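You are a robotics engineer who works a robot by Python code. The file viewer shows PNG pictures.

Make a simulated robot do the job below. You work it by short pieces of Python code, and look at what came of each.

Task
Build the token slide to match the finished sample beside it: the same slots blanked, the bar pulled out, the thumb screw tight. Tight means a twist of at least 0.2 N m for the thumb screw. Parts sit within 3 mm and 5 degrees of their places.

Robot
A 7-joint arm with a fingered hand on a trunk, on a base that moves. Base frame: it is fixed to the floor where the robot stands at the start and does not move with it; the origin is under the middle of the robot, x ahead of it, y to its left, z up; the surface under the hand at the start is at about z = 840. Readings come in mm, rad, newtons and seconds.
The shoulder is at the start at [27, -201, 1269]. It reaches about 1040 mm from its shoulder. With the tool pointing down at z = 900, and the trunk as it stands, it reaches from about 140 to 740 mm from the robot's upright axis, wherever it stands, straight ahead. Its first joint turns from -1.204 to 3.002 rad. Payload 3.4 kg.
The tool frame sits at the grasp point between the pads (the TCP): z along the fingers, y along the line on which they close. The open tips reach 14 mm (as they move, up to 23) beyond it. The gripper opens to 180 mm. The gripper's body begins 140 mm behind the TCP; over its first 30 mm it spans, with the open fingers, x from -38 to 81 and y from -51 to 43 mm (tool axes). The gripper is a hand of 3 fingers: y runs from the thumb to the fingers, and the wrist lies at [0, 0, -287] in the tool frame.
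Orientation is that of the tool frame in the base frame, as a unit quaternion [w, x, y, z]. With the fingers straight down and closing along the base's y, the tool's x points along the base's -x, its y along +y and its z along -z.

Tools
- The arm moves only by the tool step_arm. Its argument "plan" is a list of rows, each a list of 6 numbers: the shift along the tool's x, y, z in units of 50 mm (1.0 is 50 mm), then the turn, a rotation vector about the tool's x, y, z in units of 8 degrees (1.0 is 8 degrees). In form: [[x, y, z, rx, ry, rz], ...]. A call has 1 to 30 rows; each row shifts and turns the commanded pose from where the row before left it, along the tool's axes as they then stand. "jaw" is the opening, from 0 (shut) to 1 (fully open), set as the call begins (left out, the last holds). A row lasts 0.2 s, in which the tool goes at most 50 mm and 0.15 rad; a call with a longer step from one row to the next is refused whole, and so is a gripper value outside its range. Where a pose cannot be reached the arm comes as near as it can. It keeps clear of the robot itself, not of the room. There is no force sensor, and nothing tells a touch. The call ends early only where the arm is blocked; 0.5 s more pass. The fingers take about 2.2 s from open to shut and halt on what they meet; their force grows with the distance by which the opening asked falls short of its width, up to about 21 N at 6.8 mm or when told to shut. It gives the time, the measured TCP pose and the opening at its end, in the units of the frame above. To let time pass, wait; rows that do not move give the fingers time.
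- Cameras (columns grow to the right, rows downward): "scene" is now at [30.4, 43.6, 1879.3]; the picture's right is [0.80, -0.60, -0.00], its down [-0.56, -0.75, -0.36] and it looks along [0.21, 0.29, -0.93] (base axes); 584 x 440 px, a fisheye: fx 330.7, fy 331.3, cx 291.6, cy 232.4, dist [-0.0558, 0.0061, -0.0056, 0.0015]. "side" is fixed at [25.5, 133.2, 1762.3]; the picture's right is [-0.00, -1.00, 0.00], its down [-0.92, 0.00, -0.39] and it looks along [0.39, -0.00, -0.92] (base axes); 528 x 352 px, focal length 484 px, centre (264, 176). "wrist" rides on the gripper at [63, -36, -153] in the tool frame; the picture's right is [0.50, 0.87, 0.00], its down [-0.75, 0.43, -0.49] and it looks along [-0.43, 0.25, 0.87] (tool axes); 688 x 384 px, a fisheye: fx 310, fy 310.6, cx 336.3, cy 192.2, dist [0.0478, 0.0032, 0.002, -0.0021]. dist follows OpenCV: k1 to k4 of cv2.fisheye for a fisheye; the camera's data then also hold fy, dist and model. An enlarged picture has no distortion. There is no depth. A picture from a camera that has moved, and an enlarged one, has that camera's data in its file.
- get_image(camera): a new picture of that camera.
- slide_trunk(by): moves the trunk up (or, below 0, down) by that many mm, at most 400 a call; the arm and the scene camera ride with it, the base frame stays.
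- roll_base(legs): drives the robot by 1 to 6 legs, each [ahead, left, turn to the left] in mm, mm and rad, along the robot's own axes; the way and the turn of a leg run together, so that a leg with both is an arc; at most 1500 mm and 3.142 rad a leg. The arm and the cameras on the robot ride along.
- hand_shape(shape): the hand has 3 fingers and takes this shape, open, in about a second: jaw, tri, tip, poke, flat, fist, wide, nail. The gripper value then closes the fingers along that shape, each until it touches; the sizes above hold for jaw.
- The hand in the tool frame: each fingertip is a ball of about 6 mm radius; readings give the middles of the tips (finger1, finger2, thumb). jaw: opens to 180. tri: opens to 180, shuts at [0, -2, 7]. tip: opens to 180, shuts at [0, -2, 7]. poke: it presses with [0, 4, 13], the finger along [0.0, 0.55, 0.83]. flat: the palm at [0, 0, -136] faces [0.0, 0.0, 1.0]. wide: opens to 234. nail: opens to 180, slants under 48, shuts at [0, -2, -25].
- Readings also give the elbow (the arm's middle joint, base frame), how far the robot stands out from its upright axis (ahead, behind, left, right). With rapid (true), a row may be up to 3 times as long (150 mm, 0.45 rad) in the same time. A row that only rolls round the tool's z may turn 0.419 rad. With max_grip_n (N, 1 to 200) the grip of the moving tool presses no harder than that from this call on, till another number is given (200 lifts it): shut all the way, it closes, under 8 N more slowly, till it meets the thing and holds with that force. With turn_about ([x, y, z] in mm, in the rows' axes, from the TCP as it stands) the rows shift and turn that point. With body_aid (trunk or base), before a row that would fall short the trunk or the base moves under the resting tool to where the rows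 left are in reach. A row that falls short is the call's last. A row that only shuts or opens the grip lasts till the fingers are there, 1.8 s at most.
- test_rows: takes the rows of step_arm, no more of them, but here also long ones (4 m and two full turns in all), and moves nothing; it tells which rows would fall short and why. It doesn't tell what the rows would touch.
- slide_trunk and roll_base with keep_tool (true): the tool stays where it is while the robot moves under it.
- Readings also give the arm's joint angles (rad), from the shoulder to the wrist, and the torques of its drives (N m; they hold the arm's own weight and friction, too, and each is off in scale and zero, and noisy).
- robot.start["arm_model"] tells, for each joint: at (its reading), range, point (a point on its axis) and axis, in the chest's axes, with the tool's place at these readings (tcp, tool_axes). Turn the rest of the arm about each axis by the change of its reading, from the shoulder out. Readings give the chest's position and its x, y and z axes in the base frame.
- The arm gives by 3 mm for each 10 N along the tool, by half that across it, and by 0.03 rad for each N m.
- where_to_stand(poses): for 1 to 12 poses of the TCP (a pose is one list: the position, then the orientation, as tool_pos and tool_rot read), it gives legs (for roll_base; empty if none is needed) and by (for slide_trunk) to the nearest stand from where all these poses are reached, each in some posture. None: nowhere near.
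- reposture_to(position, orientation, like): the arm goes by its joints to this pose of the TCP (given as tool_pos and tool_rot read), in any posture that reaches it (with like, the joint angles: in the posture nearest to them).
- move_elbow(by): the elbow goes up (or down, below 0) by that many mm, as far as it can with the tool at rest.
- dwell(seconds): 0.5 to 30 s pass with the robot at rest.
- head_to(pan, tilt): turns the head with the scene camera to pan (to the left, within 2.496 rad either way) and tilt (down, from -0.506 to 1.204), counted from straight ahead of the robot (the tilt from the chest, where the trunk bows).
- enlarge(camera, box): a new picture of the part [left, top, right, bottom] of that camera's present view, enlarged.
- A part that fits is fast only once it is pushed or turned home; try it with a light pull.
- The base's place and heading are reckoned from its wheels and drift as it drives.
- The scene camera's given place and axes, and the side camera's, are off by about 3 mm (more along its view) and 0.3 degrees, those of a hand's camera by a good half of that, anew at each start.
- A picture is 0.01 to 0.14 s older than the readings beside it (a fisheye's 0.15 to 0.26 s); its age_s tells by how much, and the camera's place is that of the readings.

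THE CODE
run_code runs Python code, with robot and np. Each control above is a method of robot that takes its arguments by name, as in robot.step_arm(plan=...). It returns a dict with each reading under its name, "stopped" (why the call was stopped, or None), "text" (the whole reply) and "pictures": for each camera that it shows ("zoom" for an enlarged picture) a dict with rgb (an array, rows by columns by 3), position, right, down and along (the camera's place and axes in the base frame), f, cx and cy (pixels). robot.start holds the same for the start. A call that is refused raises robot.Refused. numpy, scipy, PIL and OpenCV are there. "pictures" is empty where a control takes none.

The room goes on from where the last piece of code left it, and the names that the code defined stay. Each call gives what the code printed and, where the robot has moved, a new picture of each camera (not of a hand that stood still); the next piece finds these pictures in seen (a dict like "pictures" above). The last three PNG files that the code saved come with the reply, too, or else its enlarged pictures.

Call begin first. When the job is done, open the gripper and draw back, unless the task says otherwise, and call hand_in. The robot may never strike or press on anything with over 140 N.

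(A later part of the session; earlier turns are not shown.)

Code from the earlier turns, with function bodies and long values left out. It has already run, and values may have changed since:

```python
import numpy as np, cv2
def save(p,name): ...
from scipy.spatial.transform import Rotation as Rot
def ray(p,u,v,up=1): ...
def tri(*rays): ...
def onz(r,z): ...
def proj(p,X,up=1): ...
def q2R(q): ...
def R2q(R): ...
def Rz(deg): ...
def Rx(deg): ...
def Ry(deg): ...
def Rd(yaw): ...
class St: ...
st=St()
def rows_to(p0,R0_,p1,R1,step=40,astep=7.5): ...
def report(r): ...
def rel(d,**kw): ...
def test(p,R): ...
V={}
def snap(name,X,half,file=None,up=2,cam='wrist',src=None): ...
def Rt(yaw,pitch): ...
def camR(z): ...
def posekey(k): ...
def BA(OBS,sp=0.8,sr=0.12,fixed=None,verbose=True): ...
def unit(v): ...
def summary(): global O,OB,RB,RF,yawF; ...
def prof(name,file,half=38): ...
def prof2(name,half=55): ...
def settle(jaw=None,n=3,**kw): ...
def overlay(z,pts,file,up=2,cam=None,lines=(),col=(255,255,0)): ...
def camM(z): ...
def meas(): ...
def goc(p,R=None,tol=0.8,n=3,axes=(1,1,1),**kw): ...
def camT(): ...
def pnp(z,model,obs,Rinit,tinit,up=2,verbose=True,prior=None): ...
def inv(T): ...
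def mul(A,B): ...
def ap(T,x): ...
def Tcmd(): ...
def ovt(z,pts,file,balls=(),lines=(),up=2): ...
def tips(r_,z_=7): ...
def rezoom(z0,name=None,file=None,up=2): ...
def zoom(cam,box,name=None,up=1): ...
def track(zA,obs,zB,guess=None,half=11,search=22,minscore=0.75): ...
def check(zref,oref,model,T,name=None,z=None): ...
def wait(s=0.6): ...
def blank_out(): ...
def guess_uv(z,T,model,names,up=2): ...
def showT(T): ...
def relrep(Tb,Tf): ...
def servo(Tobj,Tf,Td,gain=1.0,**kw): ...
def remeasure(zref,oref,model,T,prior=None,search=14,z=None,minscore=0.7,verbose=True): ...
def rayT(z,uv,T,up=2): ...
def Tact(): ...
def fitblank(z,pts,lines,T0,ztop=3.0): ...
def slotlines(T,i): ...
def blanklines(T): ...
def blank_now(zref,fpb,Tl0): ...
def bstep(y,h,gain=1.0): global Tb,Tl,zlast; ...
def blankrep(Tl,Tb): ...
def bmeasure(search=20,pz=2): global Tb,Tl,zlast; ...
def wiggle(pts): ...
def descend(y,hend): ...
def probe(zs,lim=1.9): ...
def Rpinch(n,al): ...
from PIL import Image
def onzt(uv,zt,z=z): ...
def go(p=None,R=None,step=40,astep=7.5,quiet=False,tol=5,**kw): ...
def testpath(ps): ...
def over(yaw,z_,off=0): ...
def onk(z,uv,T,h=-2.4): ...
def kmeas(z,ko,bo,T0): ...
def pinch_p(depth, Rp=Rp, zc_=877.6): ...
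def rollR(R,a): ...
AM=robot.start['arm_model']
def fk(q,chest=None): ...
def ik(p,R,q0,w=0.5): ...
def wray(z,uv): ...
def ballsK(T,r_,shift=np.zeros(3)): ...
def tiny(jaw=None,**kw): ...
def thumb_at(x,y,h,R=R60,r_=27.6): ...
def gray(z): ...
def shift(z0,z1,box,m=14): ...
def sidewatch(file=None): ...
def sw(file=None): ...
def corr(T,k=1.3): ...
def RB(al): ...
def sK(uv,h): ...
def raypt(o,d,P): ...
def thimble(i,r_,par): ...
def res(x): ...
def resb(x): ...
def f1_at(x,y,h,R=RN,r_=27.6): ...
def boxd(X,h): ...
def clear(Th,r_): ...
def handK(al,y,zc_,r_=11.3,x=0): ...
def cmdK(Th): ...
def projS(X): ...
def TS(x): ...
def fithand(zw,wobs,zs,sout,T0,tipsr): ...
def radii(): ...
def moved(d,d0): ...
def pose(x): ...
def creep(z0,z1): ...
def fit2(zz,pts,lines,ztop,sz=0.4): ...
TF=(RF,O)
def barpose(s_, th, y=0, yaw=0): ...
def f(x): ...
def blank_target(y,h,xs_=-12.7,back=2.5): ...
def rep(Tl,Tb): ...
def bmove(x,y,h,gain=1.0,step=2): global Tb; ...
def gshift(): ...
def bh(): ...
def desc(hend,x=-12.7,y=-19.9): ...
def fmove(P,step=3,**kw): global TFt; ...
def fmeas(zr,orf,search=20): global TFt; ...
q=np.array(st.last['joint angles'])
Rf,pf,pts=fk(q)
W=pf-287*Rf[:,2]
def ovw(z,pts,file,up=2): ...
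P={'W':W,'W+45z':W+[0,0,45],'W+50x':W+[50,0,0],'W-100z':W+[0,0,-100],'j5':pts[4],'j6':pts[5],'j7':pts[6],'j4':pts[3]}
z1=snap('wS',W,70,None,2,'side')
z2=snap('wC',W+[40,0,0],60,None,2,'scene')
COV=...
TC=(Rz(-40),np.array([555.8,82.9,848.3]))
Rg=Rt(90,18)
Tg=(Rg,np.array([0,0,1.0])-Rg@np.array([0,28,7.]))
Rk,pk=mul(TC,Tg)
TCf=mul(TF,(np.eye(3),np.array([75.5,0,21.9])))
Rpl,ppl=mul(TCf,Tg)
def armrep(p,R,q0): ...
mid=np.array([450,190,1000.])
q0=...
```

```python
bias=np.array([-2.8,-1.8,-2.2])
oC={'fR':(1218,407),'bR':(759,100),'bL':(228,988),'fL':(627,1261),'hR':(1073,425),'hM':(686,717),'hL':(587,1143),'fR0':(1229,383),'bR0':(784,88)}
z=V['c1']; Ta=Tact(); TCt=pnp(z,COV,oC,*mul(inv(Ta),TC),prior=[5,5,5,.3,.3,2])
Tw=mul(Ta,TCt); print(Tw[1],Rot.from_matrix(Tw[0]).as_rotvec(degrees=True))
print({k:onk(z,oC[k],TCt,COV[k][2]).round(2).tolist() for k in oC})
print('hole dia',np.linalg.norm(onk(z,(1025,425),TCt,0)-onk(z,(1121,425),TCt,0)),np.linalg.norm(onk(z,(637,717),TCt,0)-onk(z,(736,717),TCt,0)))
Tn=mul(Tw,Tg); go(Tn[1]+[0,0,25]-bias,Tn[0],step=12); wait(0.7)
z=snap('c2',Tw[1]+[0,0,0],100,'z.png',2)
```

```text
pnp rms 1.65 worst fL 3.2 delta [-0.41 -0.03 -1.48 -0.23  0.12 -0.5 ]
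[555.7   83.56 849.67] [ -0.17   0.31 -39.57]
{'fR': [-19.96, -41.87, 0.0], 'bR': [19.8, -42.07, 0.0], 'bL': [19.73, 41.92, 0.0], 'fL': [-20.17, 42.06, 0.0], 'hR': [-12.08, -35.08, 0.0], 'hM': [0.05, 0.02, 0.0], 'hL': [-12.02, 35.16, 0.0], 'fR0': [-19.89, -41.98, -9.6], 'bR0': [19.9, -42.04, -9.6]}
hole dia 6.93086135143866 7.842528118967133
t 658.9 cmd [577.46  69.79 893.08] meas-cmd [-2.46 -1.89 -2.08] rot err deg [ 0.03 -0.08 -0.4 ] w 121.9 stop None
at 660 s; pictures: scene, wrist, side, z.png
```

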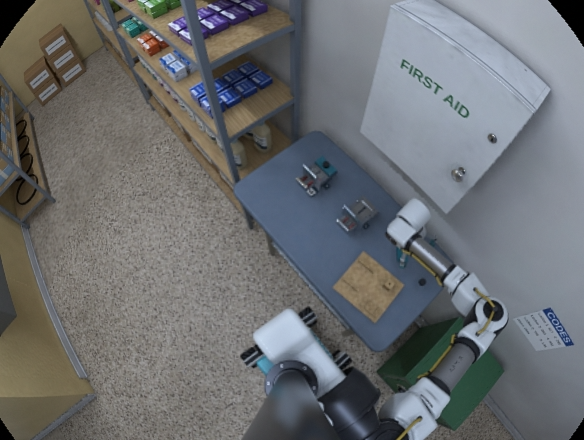

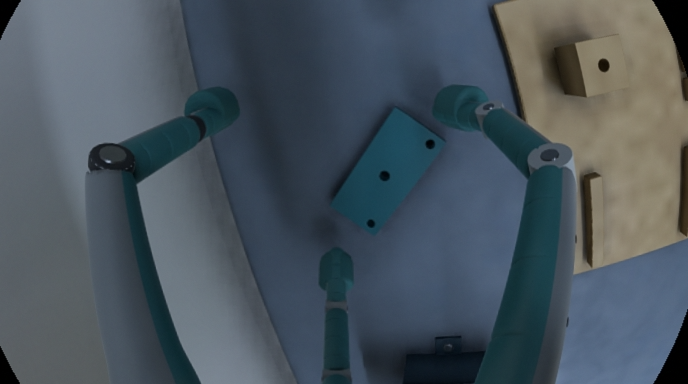

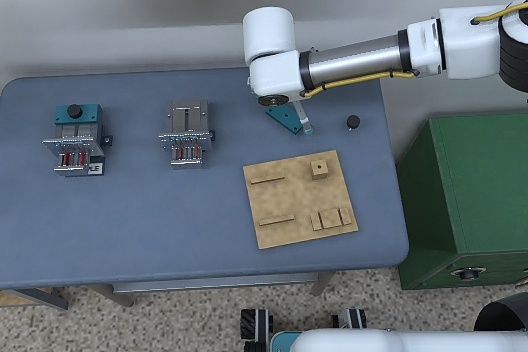

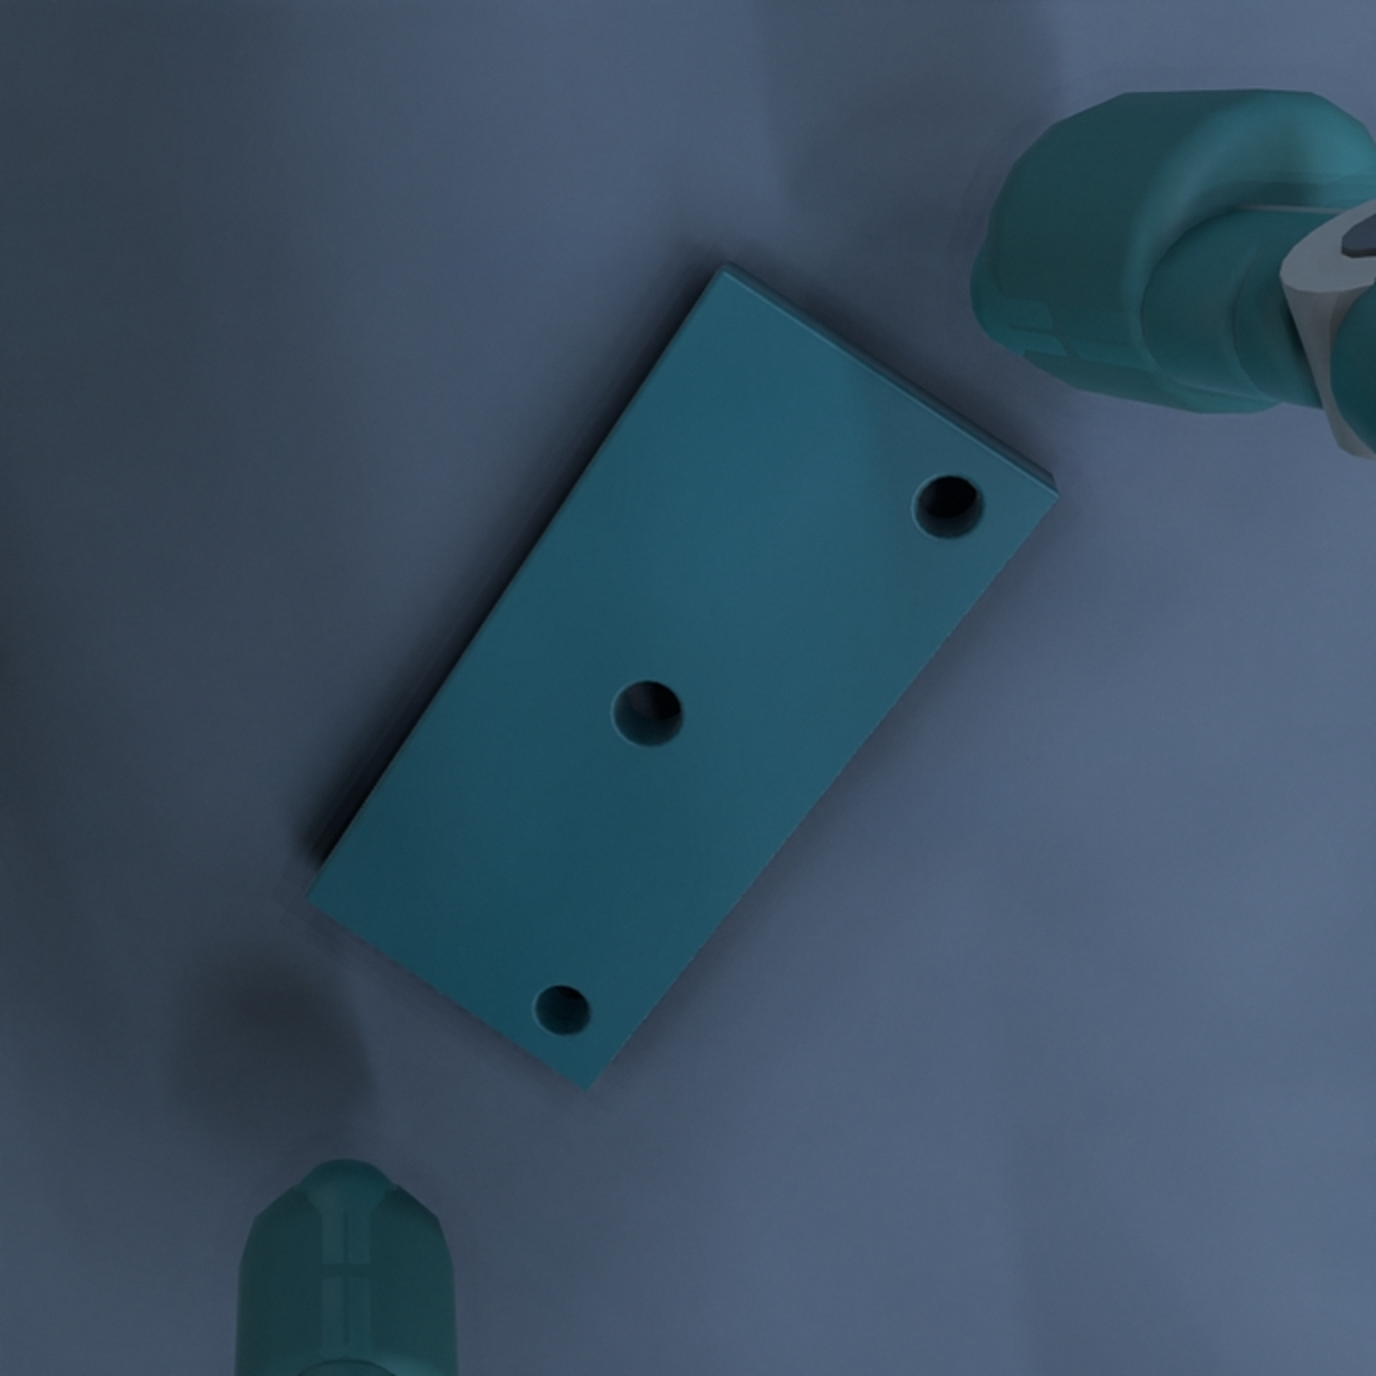

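```python
COV['hR'][0]=-12.1; COV['hL'][0]=-12.1
oC2={'fR':(1059,495),'bR':(722,267),'bL':(305,897),'fL':(586,1091),'hR':(948,507),'hM':(647,713),'hL':(561,1010)}
z=V['c2']; Ta=Tact(); TCt=pnp(z,COV,oC2,*mul(inv(Ta),Tw),prior=[5,5,5,.3,.3,2])
def crep():
    T=inv(TCt); print('pinch in cover',ap(T,[0,28,7]).round(2),'rot',Rot.from_matrix(T[0]@Rg.T).as_rotvec(degrees=True).round(2))
crep()
def cmove(P,step=3,**kw):
    global TCt
    dt=ap(TCt,np.array(P,float))-np.array([0,28,7.]); go(st.p+st.R@dt,step=step,quiet=True,**kw); TCt=(TCt[0],TCt[1]-dt)
def cmeas(zr,orf,search=20):
    global TCt
    wait(0.6); TCt,z_,o_=remeasure(zr,orf,COV,TCt,prior=[3,3,3,.2,.2,.5],search=search); crep(); return z_,o_
cmove([0,0,14],4,jaw=0.61); z,o=cmeas(V['c2'],oC2); 
cmove([0,0,5],3); z,o=cmeas(V['c2'],oC2); V['c3']=z
print(st.last['fingertips'],st.last['tool_pos'],st.last['joint torques'])
ovt(z,{k:ap(TCt,COV[k]) for k in COV},'z.png',balls=tips(6+90*.61))
```

```text
pnp rms 0.8 worst fR 1.4 delta [ 0.82  1.2  -0.25 -0.09 -0.01 -0.02]
pinch in cover [ 1.07  0.7  26.14] rot [-0.   -0.09 -0.02]
  tracked 7 kept 7 of 7 pnp rms 1.21 worst fR 3.2 delta [ 0.41 -0.01 -0.07 -0.01 -0.01  0.03]
pinch in cover [ 0.01  0.41 13.93] rot [-0.02 -0.11  0.01]
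  tracked 7 kept 6 of 7 pnp rms 1.24 worst fR 2.2 delta [-0.04  0.3   0.62 -0.02 -0.03  0.03]
pinch in cover [ 0.09 -0.03  5.68] rot [-0.05 -0.13  0.03]
[[52.1, 30.6, 8.4], [-53.3, 29.7, 7.0], [0.8, -60.4, 6.7]] [573.8, 69.1, 870.2] [26.23, -0.32, 8.45, -0.05, -1.16, -0.24, 0.09]
at 663 s; pictures: scene, wrist, side, z.png
```

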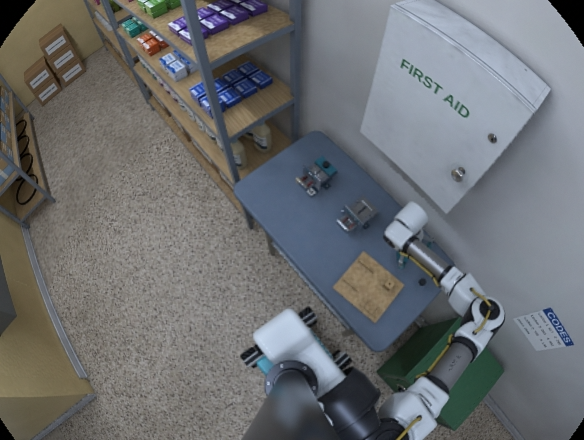

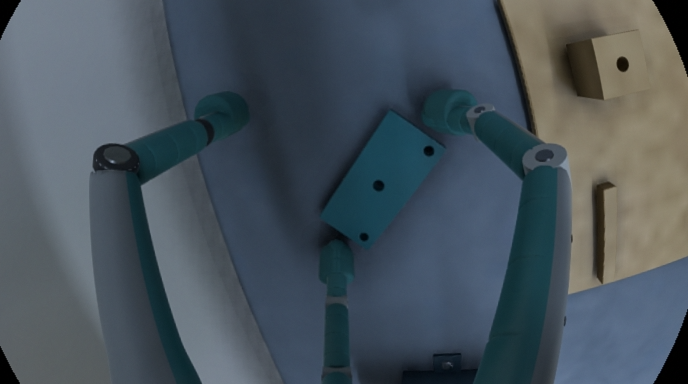

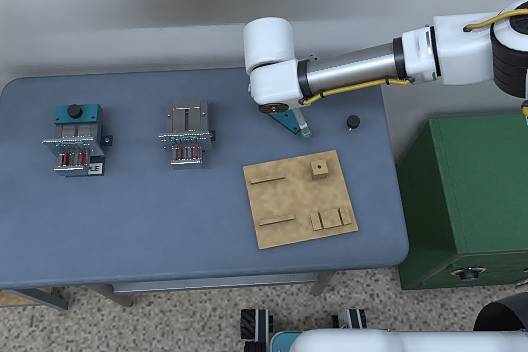

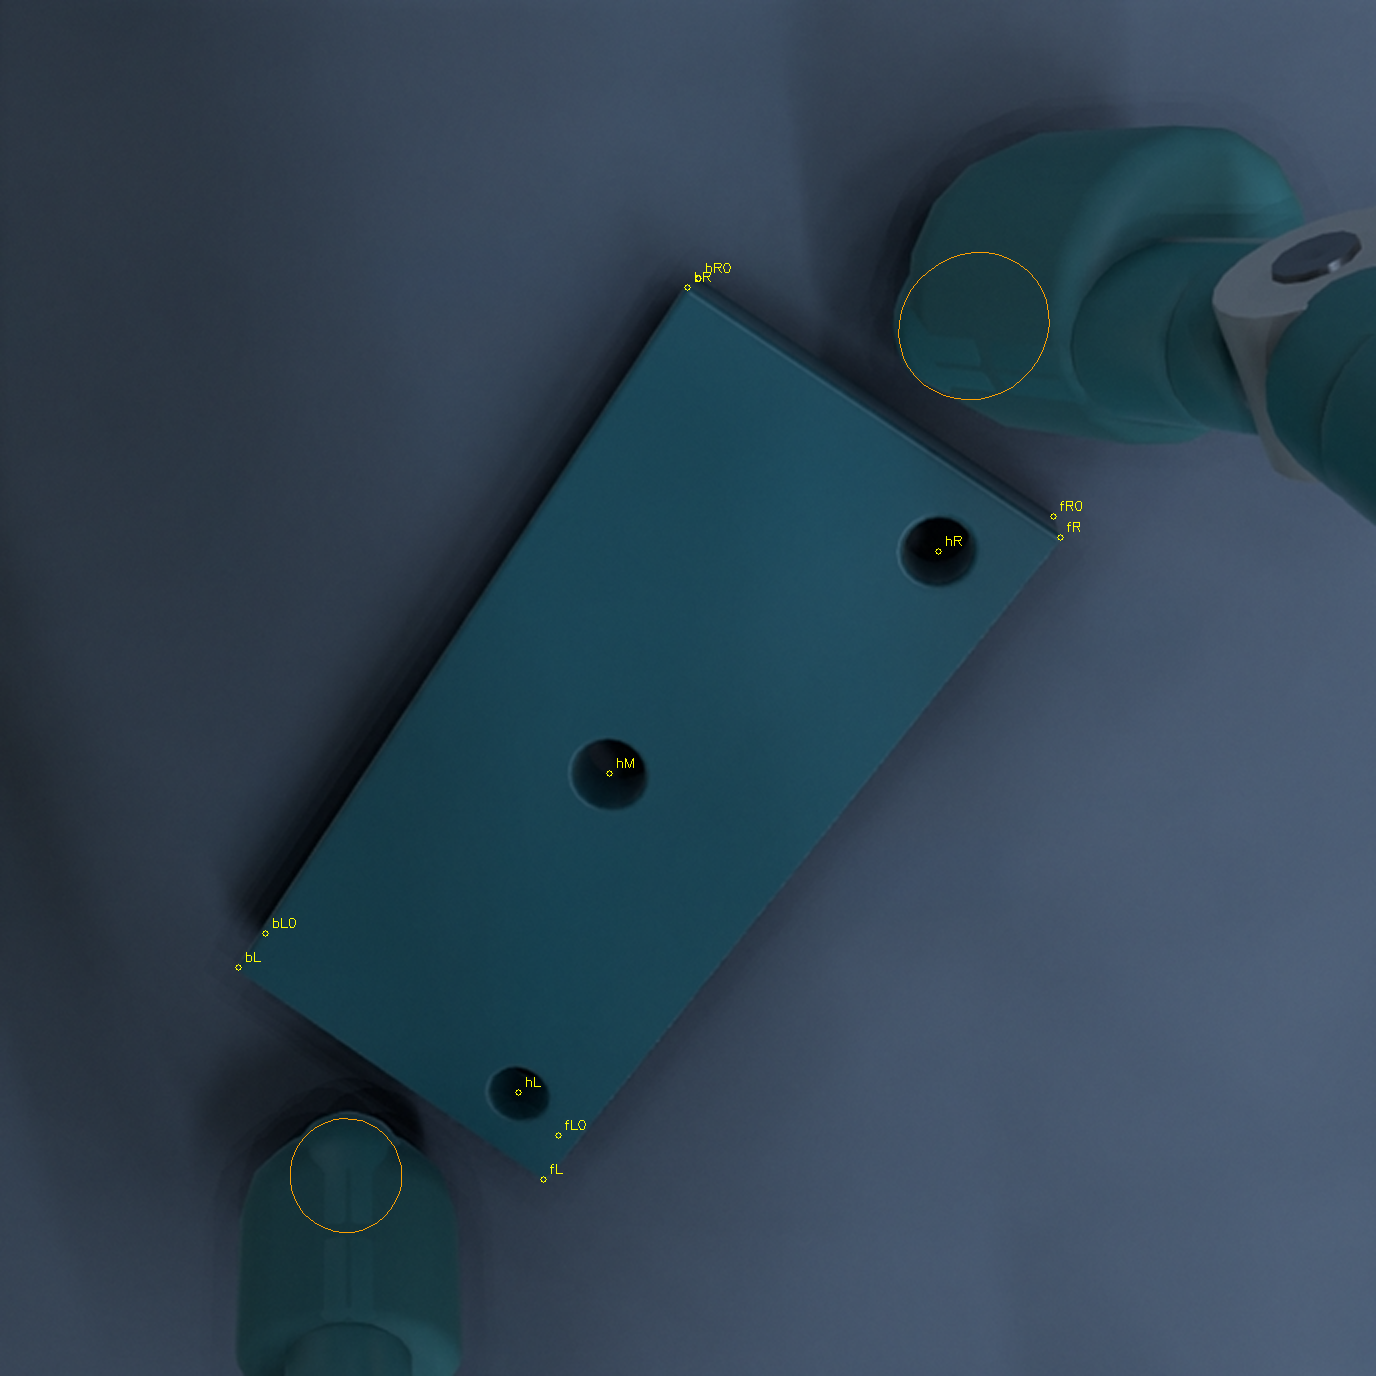

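```python
oC3=guess_uv(V['c3'],TCt,COV,oC2)
fp={'f1a':(1316,256),'f1b':(1075,350),'f2':(348,1325)}
for h in [4,2.5,1,-0.5,-2]:
    cmove([0,0,h],1); z,o=cmeas(V['c3'],oC3)
    t_=track(V['c3'],fp,z,half=25,search=14,minscore=0.5); sh={k:(np.array(v)-fp[k]).round(1).tolist() for k,v in t_.items()}
    hh=ap(inv(TCt),[0,28,7])[2]
    print('  h',h,round(hh,2),sh,st.last['tool_pos'],st.last['joint torques'])
    if hh-h>1.3 or max(np.abs(v).max() for v in sh.values())>4: break
V['c4']=z; ovt(z,{k:ap(TCt,COV[k]) for k in COV},'z.png',balls=tips(6+90*.61))
```

```text
tracked 7 kept 7 of 7 pnp rms 0.41 worst fL 1.1 delta [ 0.82  0.46 -0.64 -0.02 -0.01 -0.01]
pinch in cover [0.64 0.82 3.53] rot [-0.06 -0.15  0.01]
  h 4 3.53 {'f1a': [-0.0, 0.0], 'f1b': [0.0, -0.0], 'f2': [-0.0, 0.0]} [575.8, 69.2, 868.5] [26.49, -0.56, 8.79, 0.64, -1.1, -0.13, 0.03]
  tracked 7 kept 6 of 7 pnp rms 0.42 worst bR 0.8 delta [-0.43 -0.74  0.25  0.01  0.04  0.04]
pinch in cover [-0.79 -0.43  2.51] rot [-0.04 -0.14  0.06]
  h 2.5 2.51 {'f1a': [-0.0, 0.0], 'f1b': [0.0, -0.1], 'f2': [-0.0, 0.0]} [573.1, 68.0, 868.0] [26.34, -0.58, 8.69, 0.16, -1.1, -0.29, 0.03]
  tracked 7 kept 6 of 7 pnp rms 0.24 worst hM 0.6 delta [ 0.31  0.24  0.56  0.    0.   -0.06]
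pinch in cover [0.06 0.31 1.61] rot [-0.02 -0.14  0.  ]
  h 1 1.61 {'f1a': [-0.0, 0.0], 'f1b': [0.1, -0.0], 'f2': [-0.1, -0.0]} [573.9, 69.0, 866.9] [26.79, -0.84, 8.15, 0.42, -1.15, -0.21, -0.03]
  tracked 6 kept 6 of 7 pnp rms 0.66 worst hM 1.2 delta [-0.39 -0.16 -0.08  0.05 -0.02  0.01]
pinch in cover [-0.13 -0.39 -0.63] rot [-0.04 -0.09  0.01]
  h -0.5 -0.63 {'f1a': [-1.4, -2.1], 'f1b': [-1.5, -2.3], 'f2': [-6.1, 0.7]} [573.2, 67.4, 864.4] [24.71, -1.35, 8.13, 0.51, -0.58, 0.07, 0.01]
at 669 s; pictures: scene, wrist, side, z.png
```

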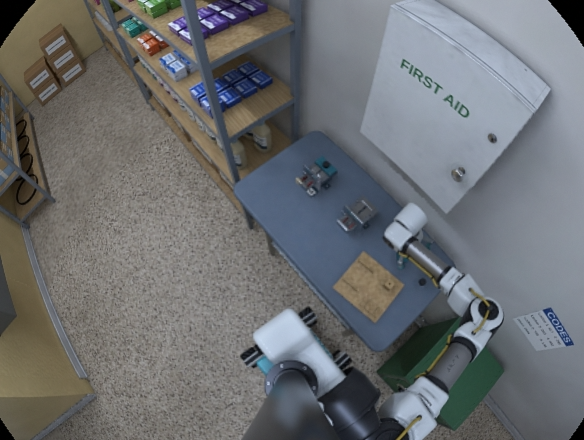

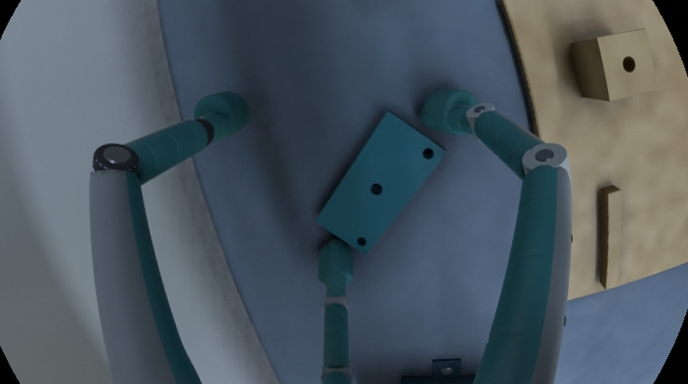

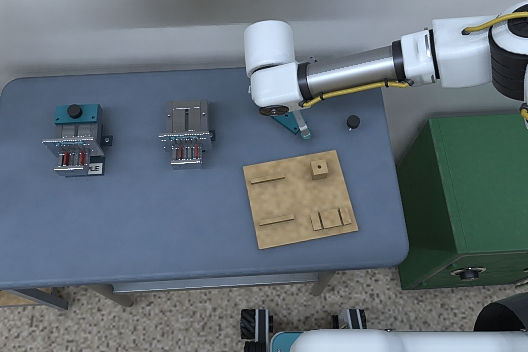

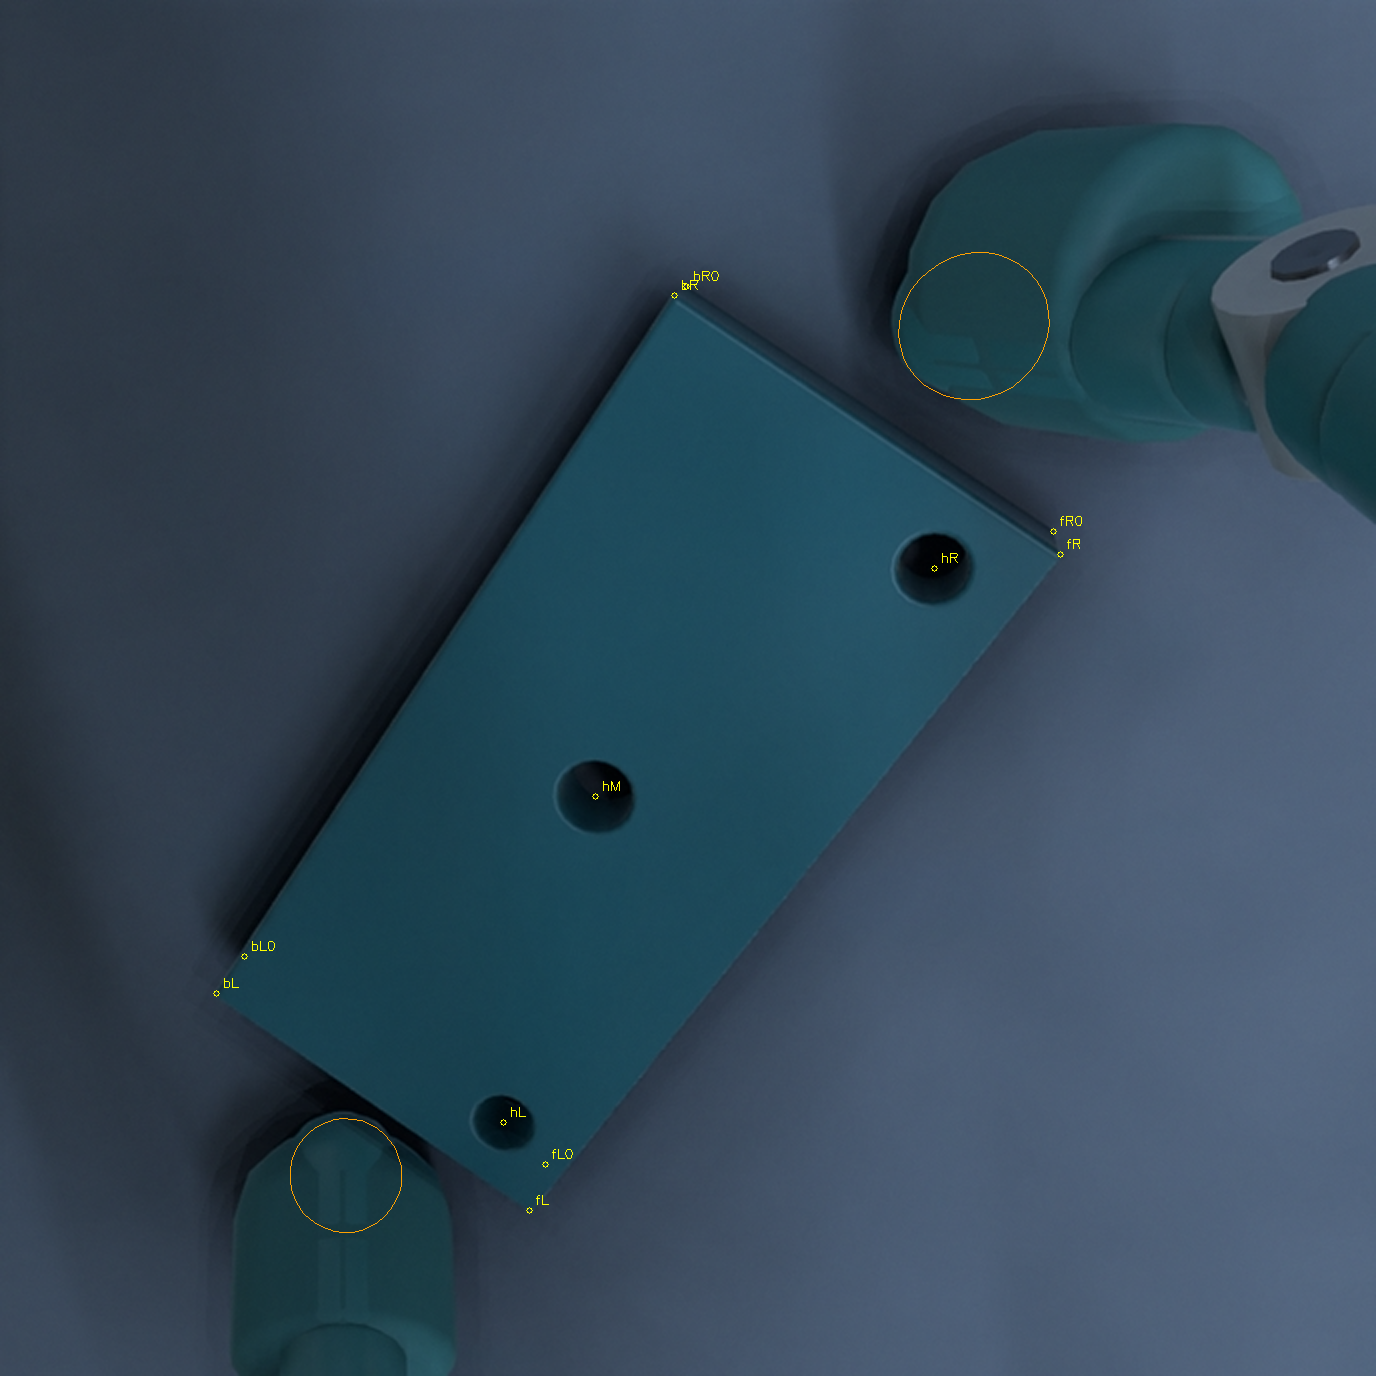

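```python
settle(jaw=0.5,max_grip_n=14); wait(0.6); print(st.last['gripper_width'],st.last['fingertips'],st.last['joint torques'])
z=rezoom(V['c3'],'c5'); o=track(V['c3'],oC3,z,guess=guess_uv(z,TCt,COV,oC3),search=25,minscore=0.6); TCt=pnp(z,COV,o,*TCt,prior=[3,3,3,1,1,2]); crep()
ovt(z,{k:ap(TCt,COV[k]) for k in COV},'z.png',balls=st.last['fingertips'])
```

```text
92.2 [[47.1, 26.3, 6.7], [-45.8, 26.0, 6.8], [-0.3, -50.9, 7.1]] [25.87, -0.97, 8.5, -0.14, -1.09, -0.18, 0.01]
pnp rms 8.63 worst fL 26.5 delta [ 0.74 -0.88 -0.19 -0.5  -0.22  0.19]
pinch in cover [-0.9   0.35 -1.06] rot [-0.31 -0.59  0.12]
at 671 s; pictures: scene, wrist, side, z.png
```

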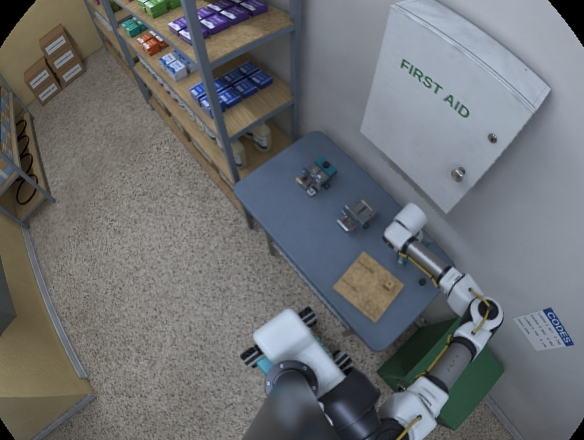

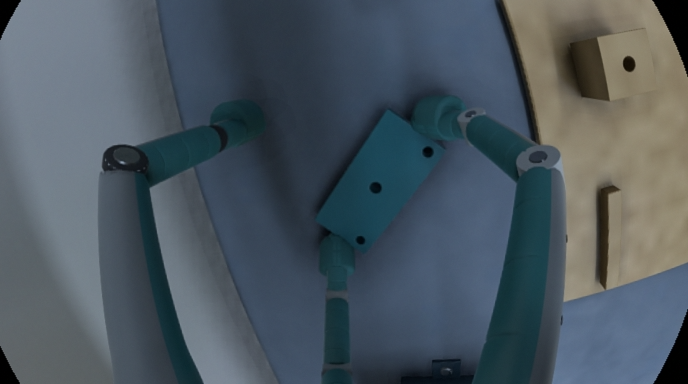

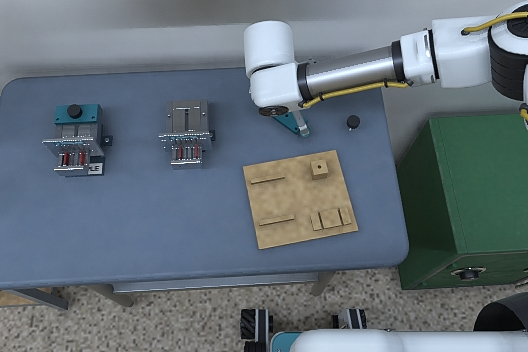

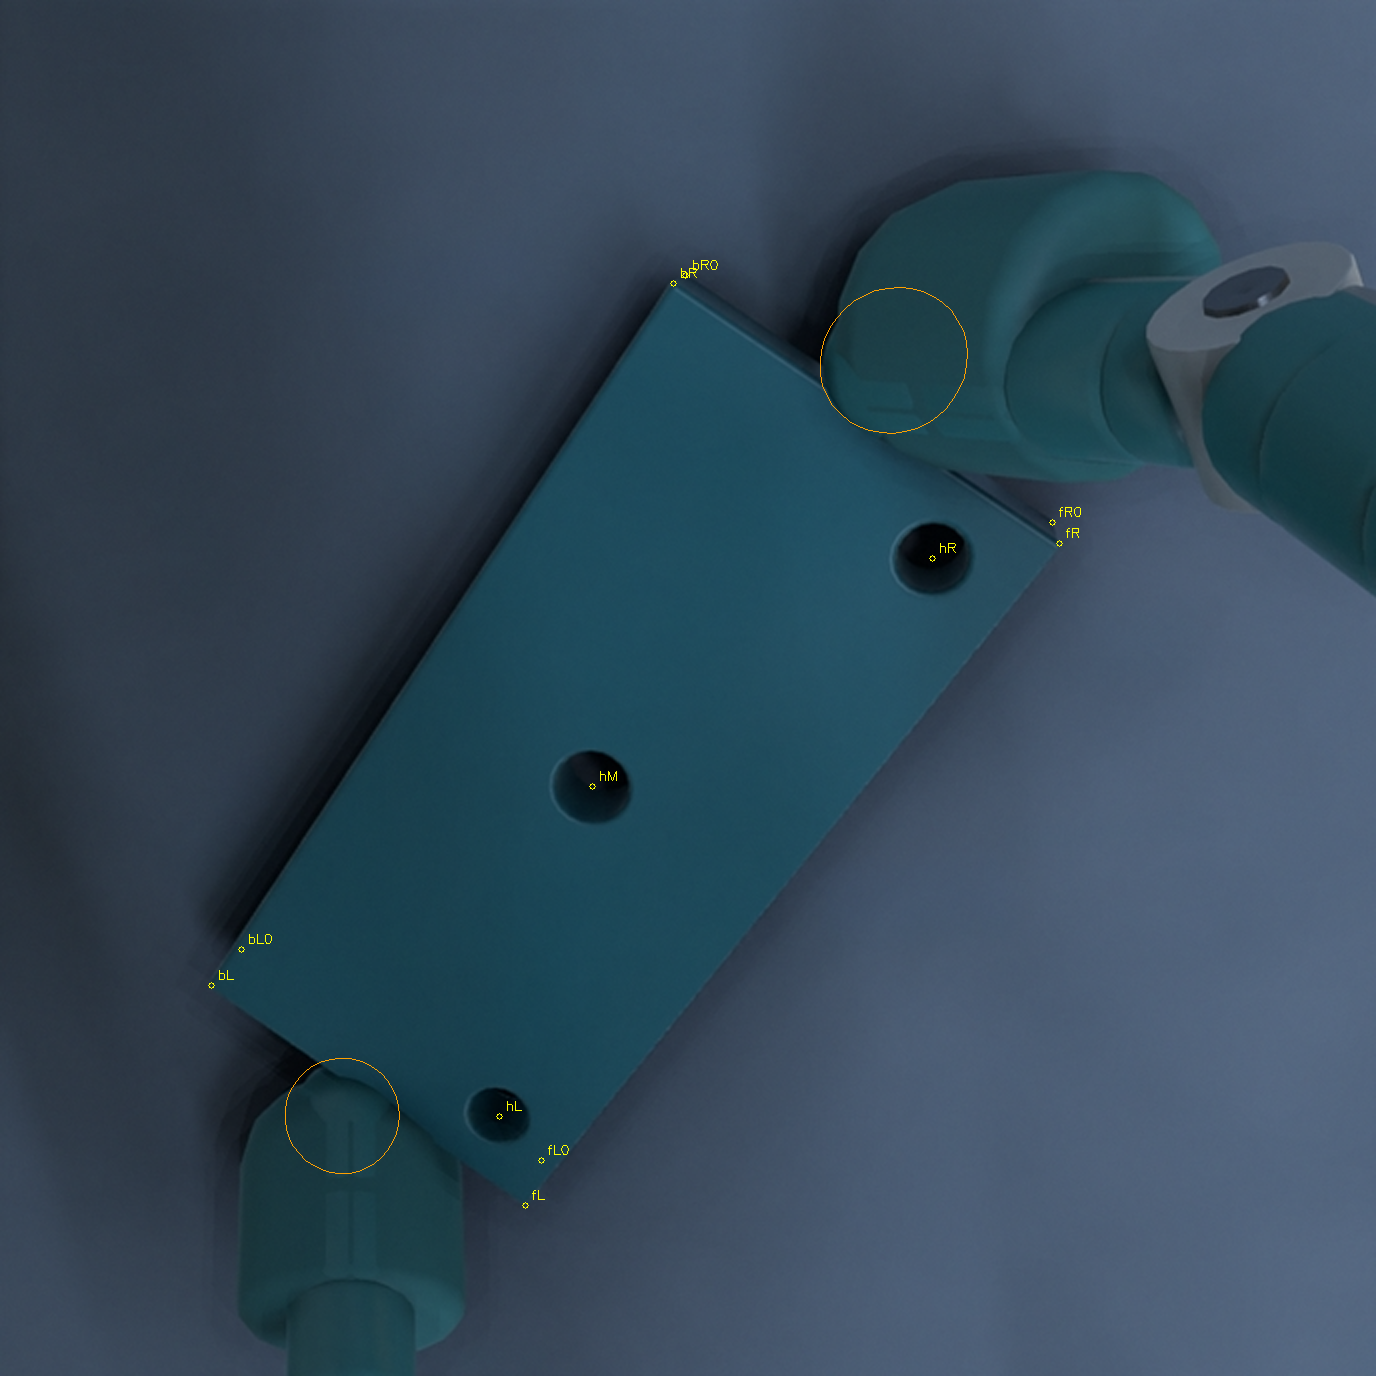

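```python
settle(jaw=0.46,max_grip_n=14); wait(0.6); print(st.last['gripper_width'],st.last['fingertips'])
oC5={'fR':(1059,544),'bR':(673,286),'bL':(211,986),'fL':(526,1207),'hR':(931,558),'hM':(591,787),'hL':(497,1114)}
def cgrip(prior=[3,3,3,3,3,3],search=20):
    global TCt
    TCt,z_,o_=remeasure(V['c5'],oC5,COV,TCt,prior=prior,search=search); crep(); return z_
z=cgrip()
go(st.p+[0,0,6],step=1.5); wait(0.7); z=cgrip(); V['c6']=z
print(st.last['gripper_width'],st.last['fingertips'])
ovt(z,{k:ap(TCt,COV[k]) for k in COV},'z.png')
```

```text
86.9 [[45.3, 25.7, 7.0], [-46.3, 25.1, 7.2], [0.3, -48.3, 7.1]]
  tracked 7 kept 7 of 7 pnp rms 1.21 worst hL 2.9 delta [-0.12 -1.72  0.27  0.12 -0.13 -0.26]
pinch in cover [-2.61  0.21 -1.36] rot [-0.36 -0.48 -0.17]
t 675.2 cmd [575.3   69.12 871.69] meas-cmd [-3.5  -1.22 -1.69] rot err deg [-0.03  0.03 -0.31] w 86.4 stop None
  tracked 7 kept 4 of 7 pnp rms 0.77 worst hL 1.3 delta [-0.2  -0.76  0.54  0.65 -0.1   0.26]
pinch in cover [-3.53 -0.   -1.03] rot [-0.54  0.17  0.04]
86.1 [[45.6, 24.2, 6.9], [-44.9, 23.7, 6.5], [0.3, -48.3, 7.1]]
at 676 s; pictures: scene, wrist, side, z.png
```

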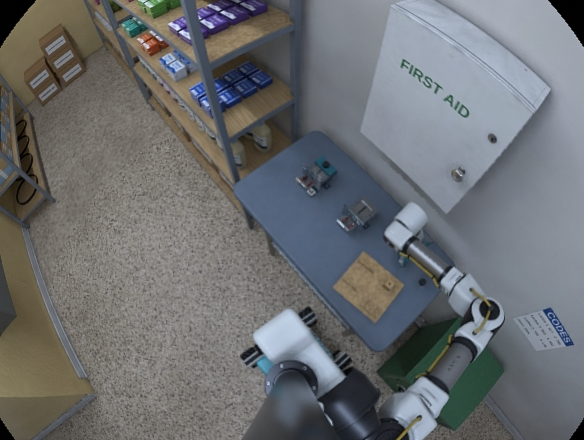

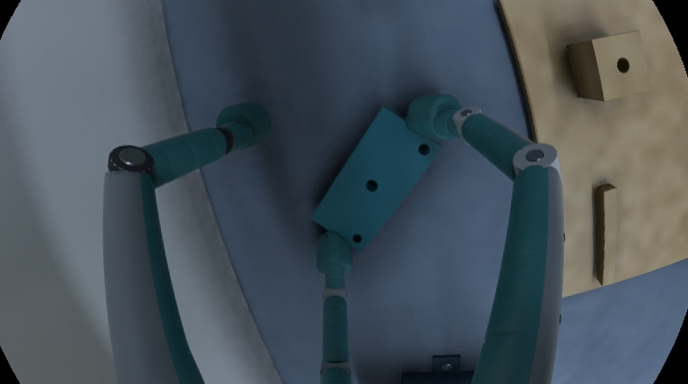

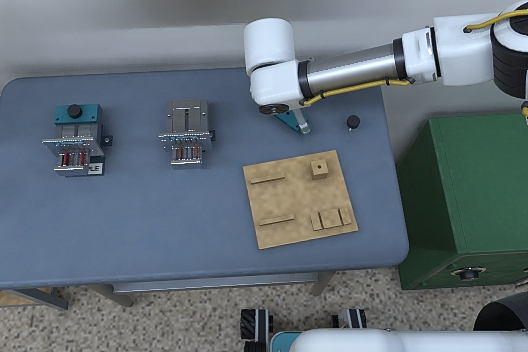

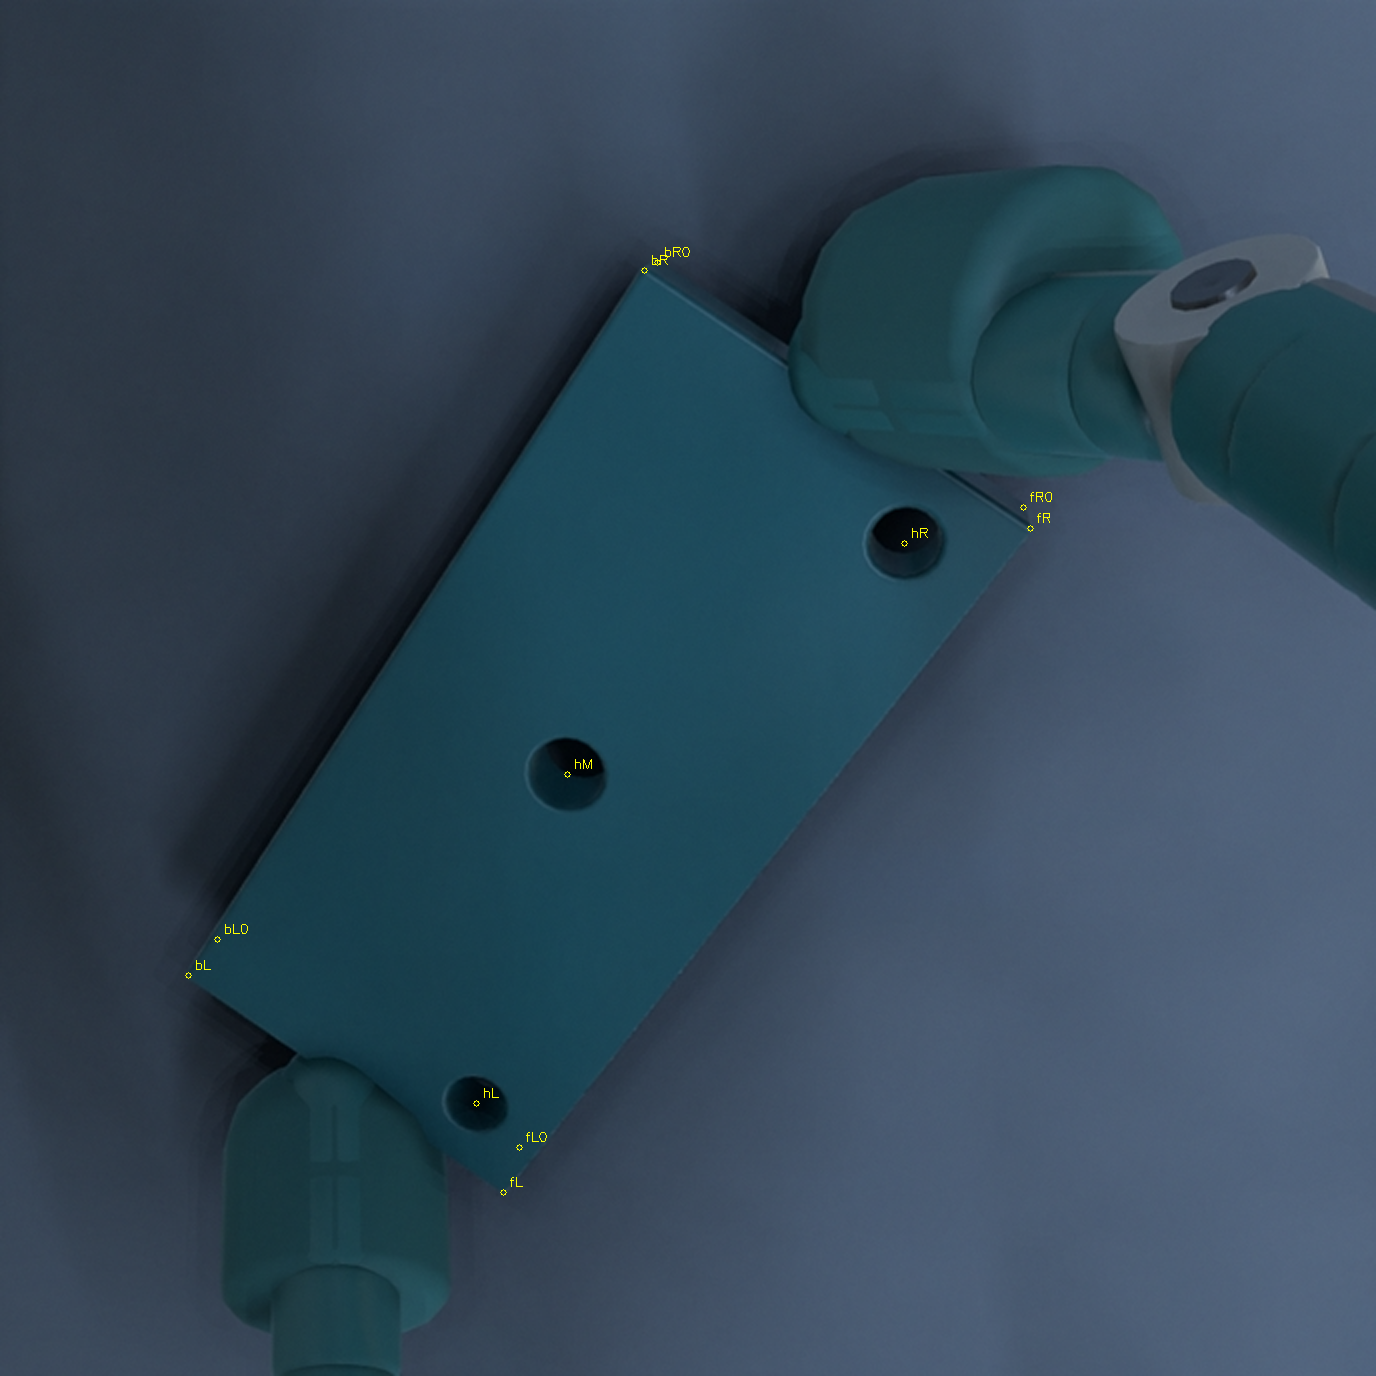

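```python
oC6={'fR':(1030,529),'bR':(644,271),'bL':(188,976),'fL':(503,1192),'hR':(903,543),'hM':(566,774),'hL':(475,1103)}
TCt=pnp(V['c6'],COV,oC6,*TCt,prior=[3,3,3,3,3,3]); crep()
for i in range(2):
    wait(4); z=rezoom(V['c6'],'c7'); t_=track(V['c6'],oC6,z,search=20,minscore=0.5); print({k:(np.array(v)-oC6[k]).round(1).tolist() for k,v in t_.items()})
TCt=pnp(z,COV,t_,*TCt,prior=[3,3,3,3,3,3]); crep()
ovt(z,{k:ap(TCt,COV[k]) for k in COV},'z.png')
```

```text
pnp rms 0.53 worst hL 1.0 delta [-0.1   0.02  0.08  0.19  0.06 -0.01]
pinch in cover [-3.53 -0.11 -0.94] rot [-0.47  0.37  0.05]
{'fR': [14.3, 7.9], 'bR': [15.5, 8.4], 'bL': [15.6, 4.7], 'fL': [13.6, 5.9], 'hR': [15.2, 8.5], 'hM': [14.5, 6.4], 'hL': [14.2, 5.6]}
{'fR': [15.2, 10.4], 'bR': [15.2, 9.0], 'bL': [14.9, 5.1], 'fL': [12.9, 6.5], 'hR': [15.9, 9.4], 'hM': [15.2, 7.7], 'hL': [13.2, 6.2]}
pnp rms 0.58 worst hL 1.3 delta [ 0.05  1.57 -0.2  -0.57  0.31 -0.09]
pinch in cover [-1.97 -0.05 -0.64] rot [-0.15 -0.2   0.05]
at 684 s; pictures: scene, wrist, side, z.png
```

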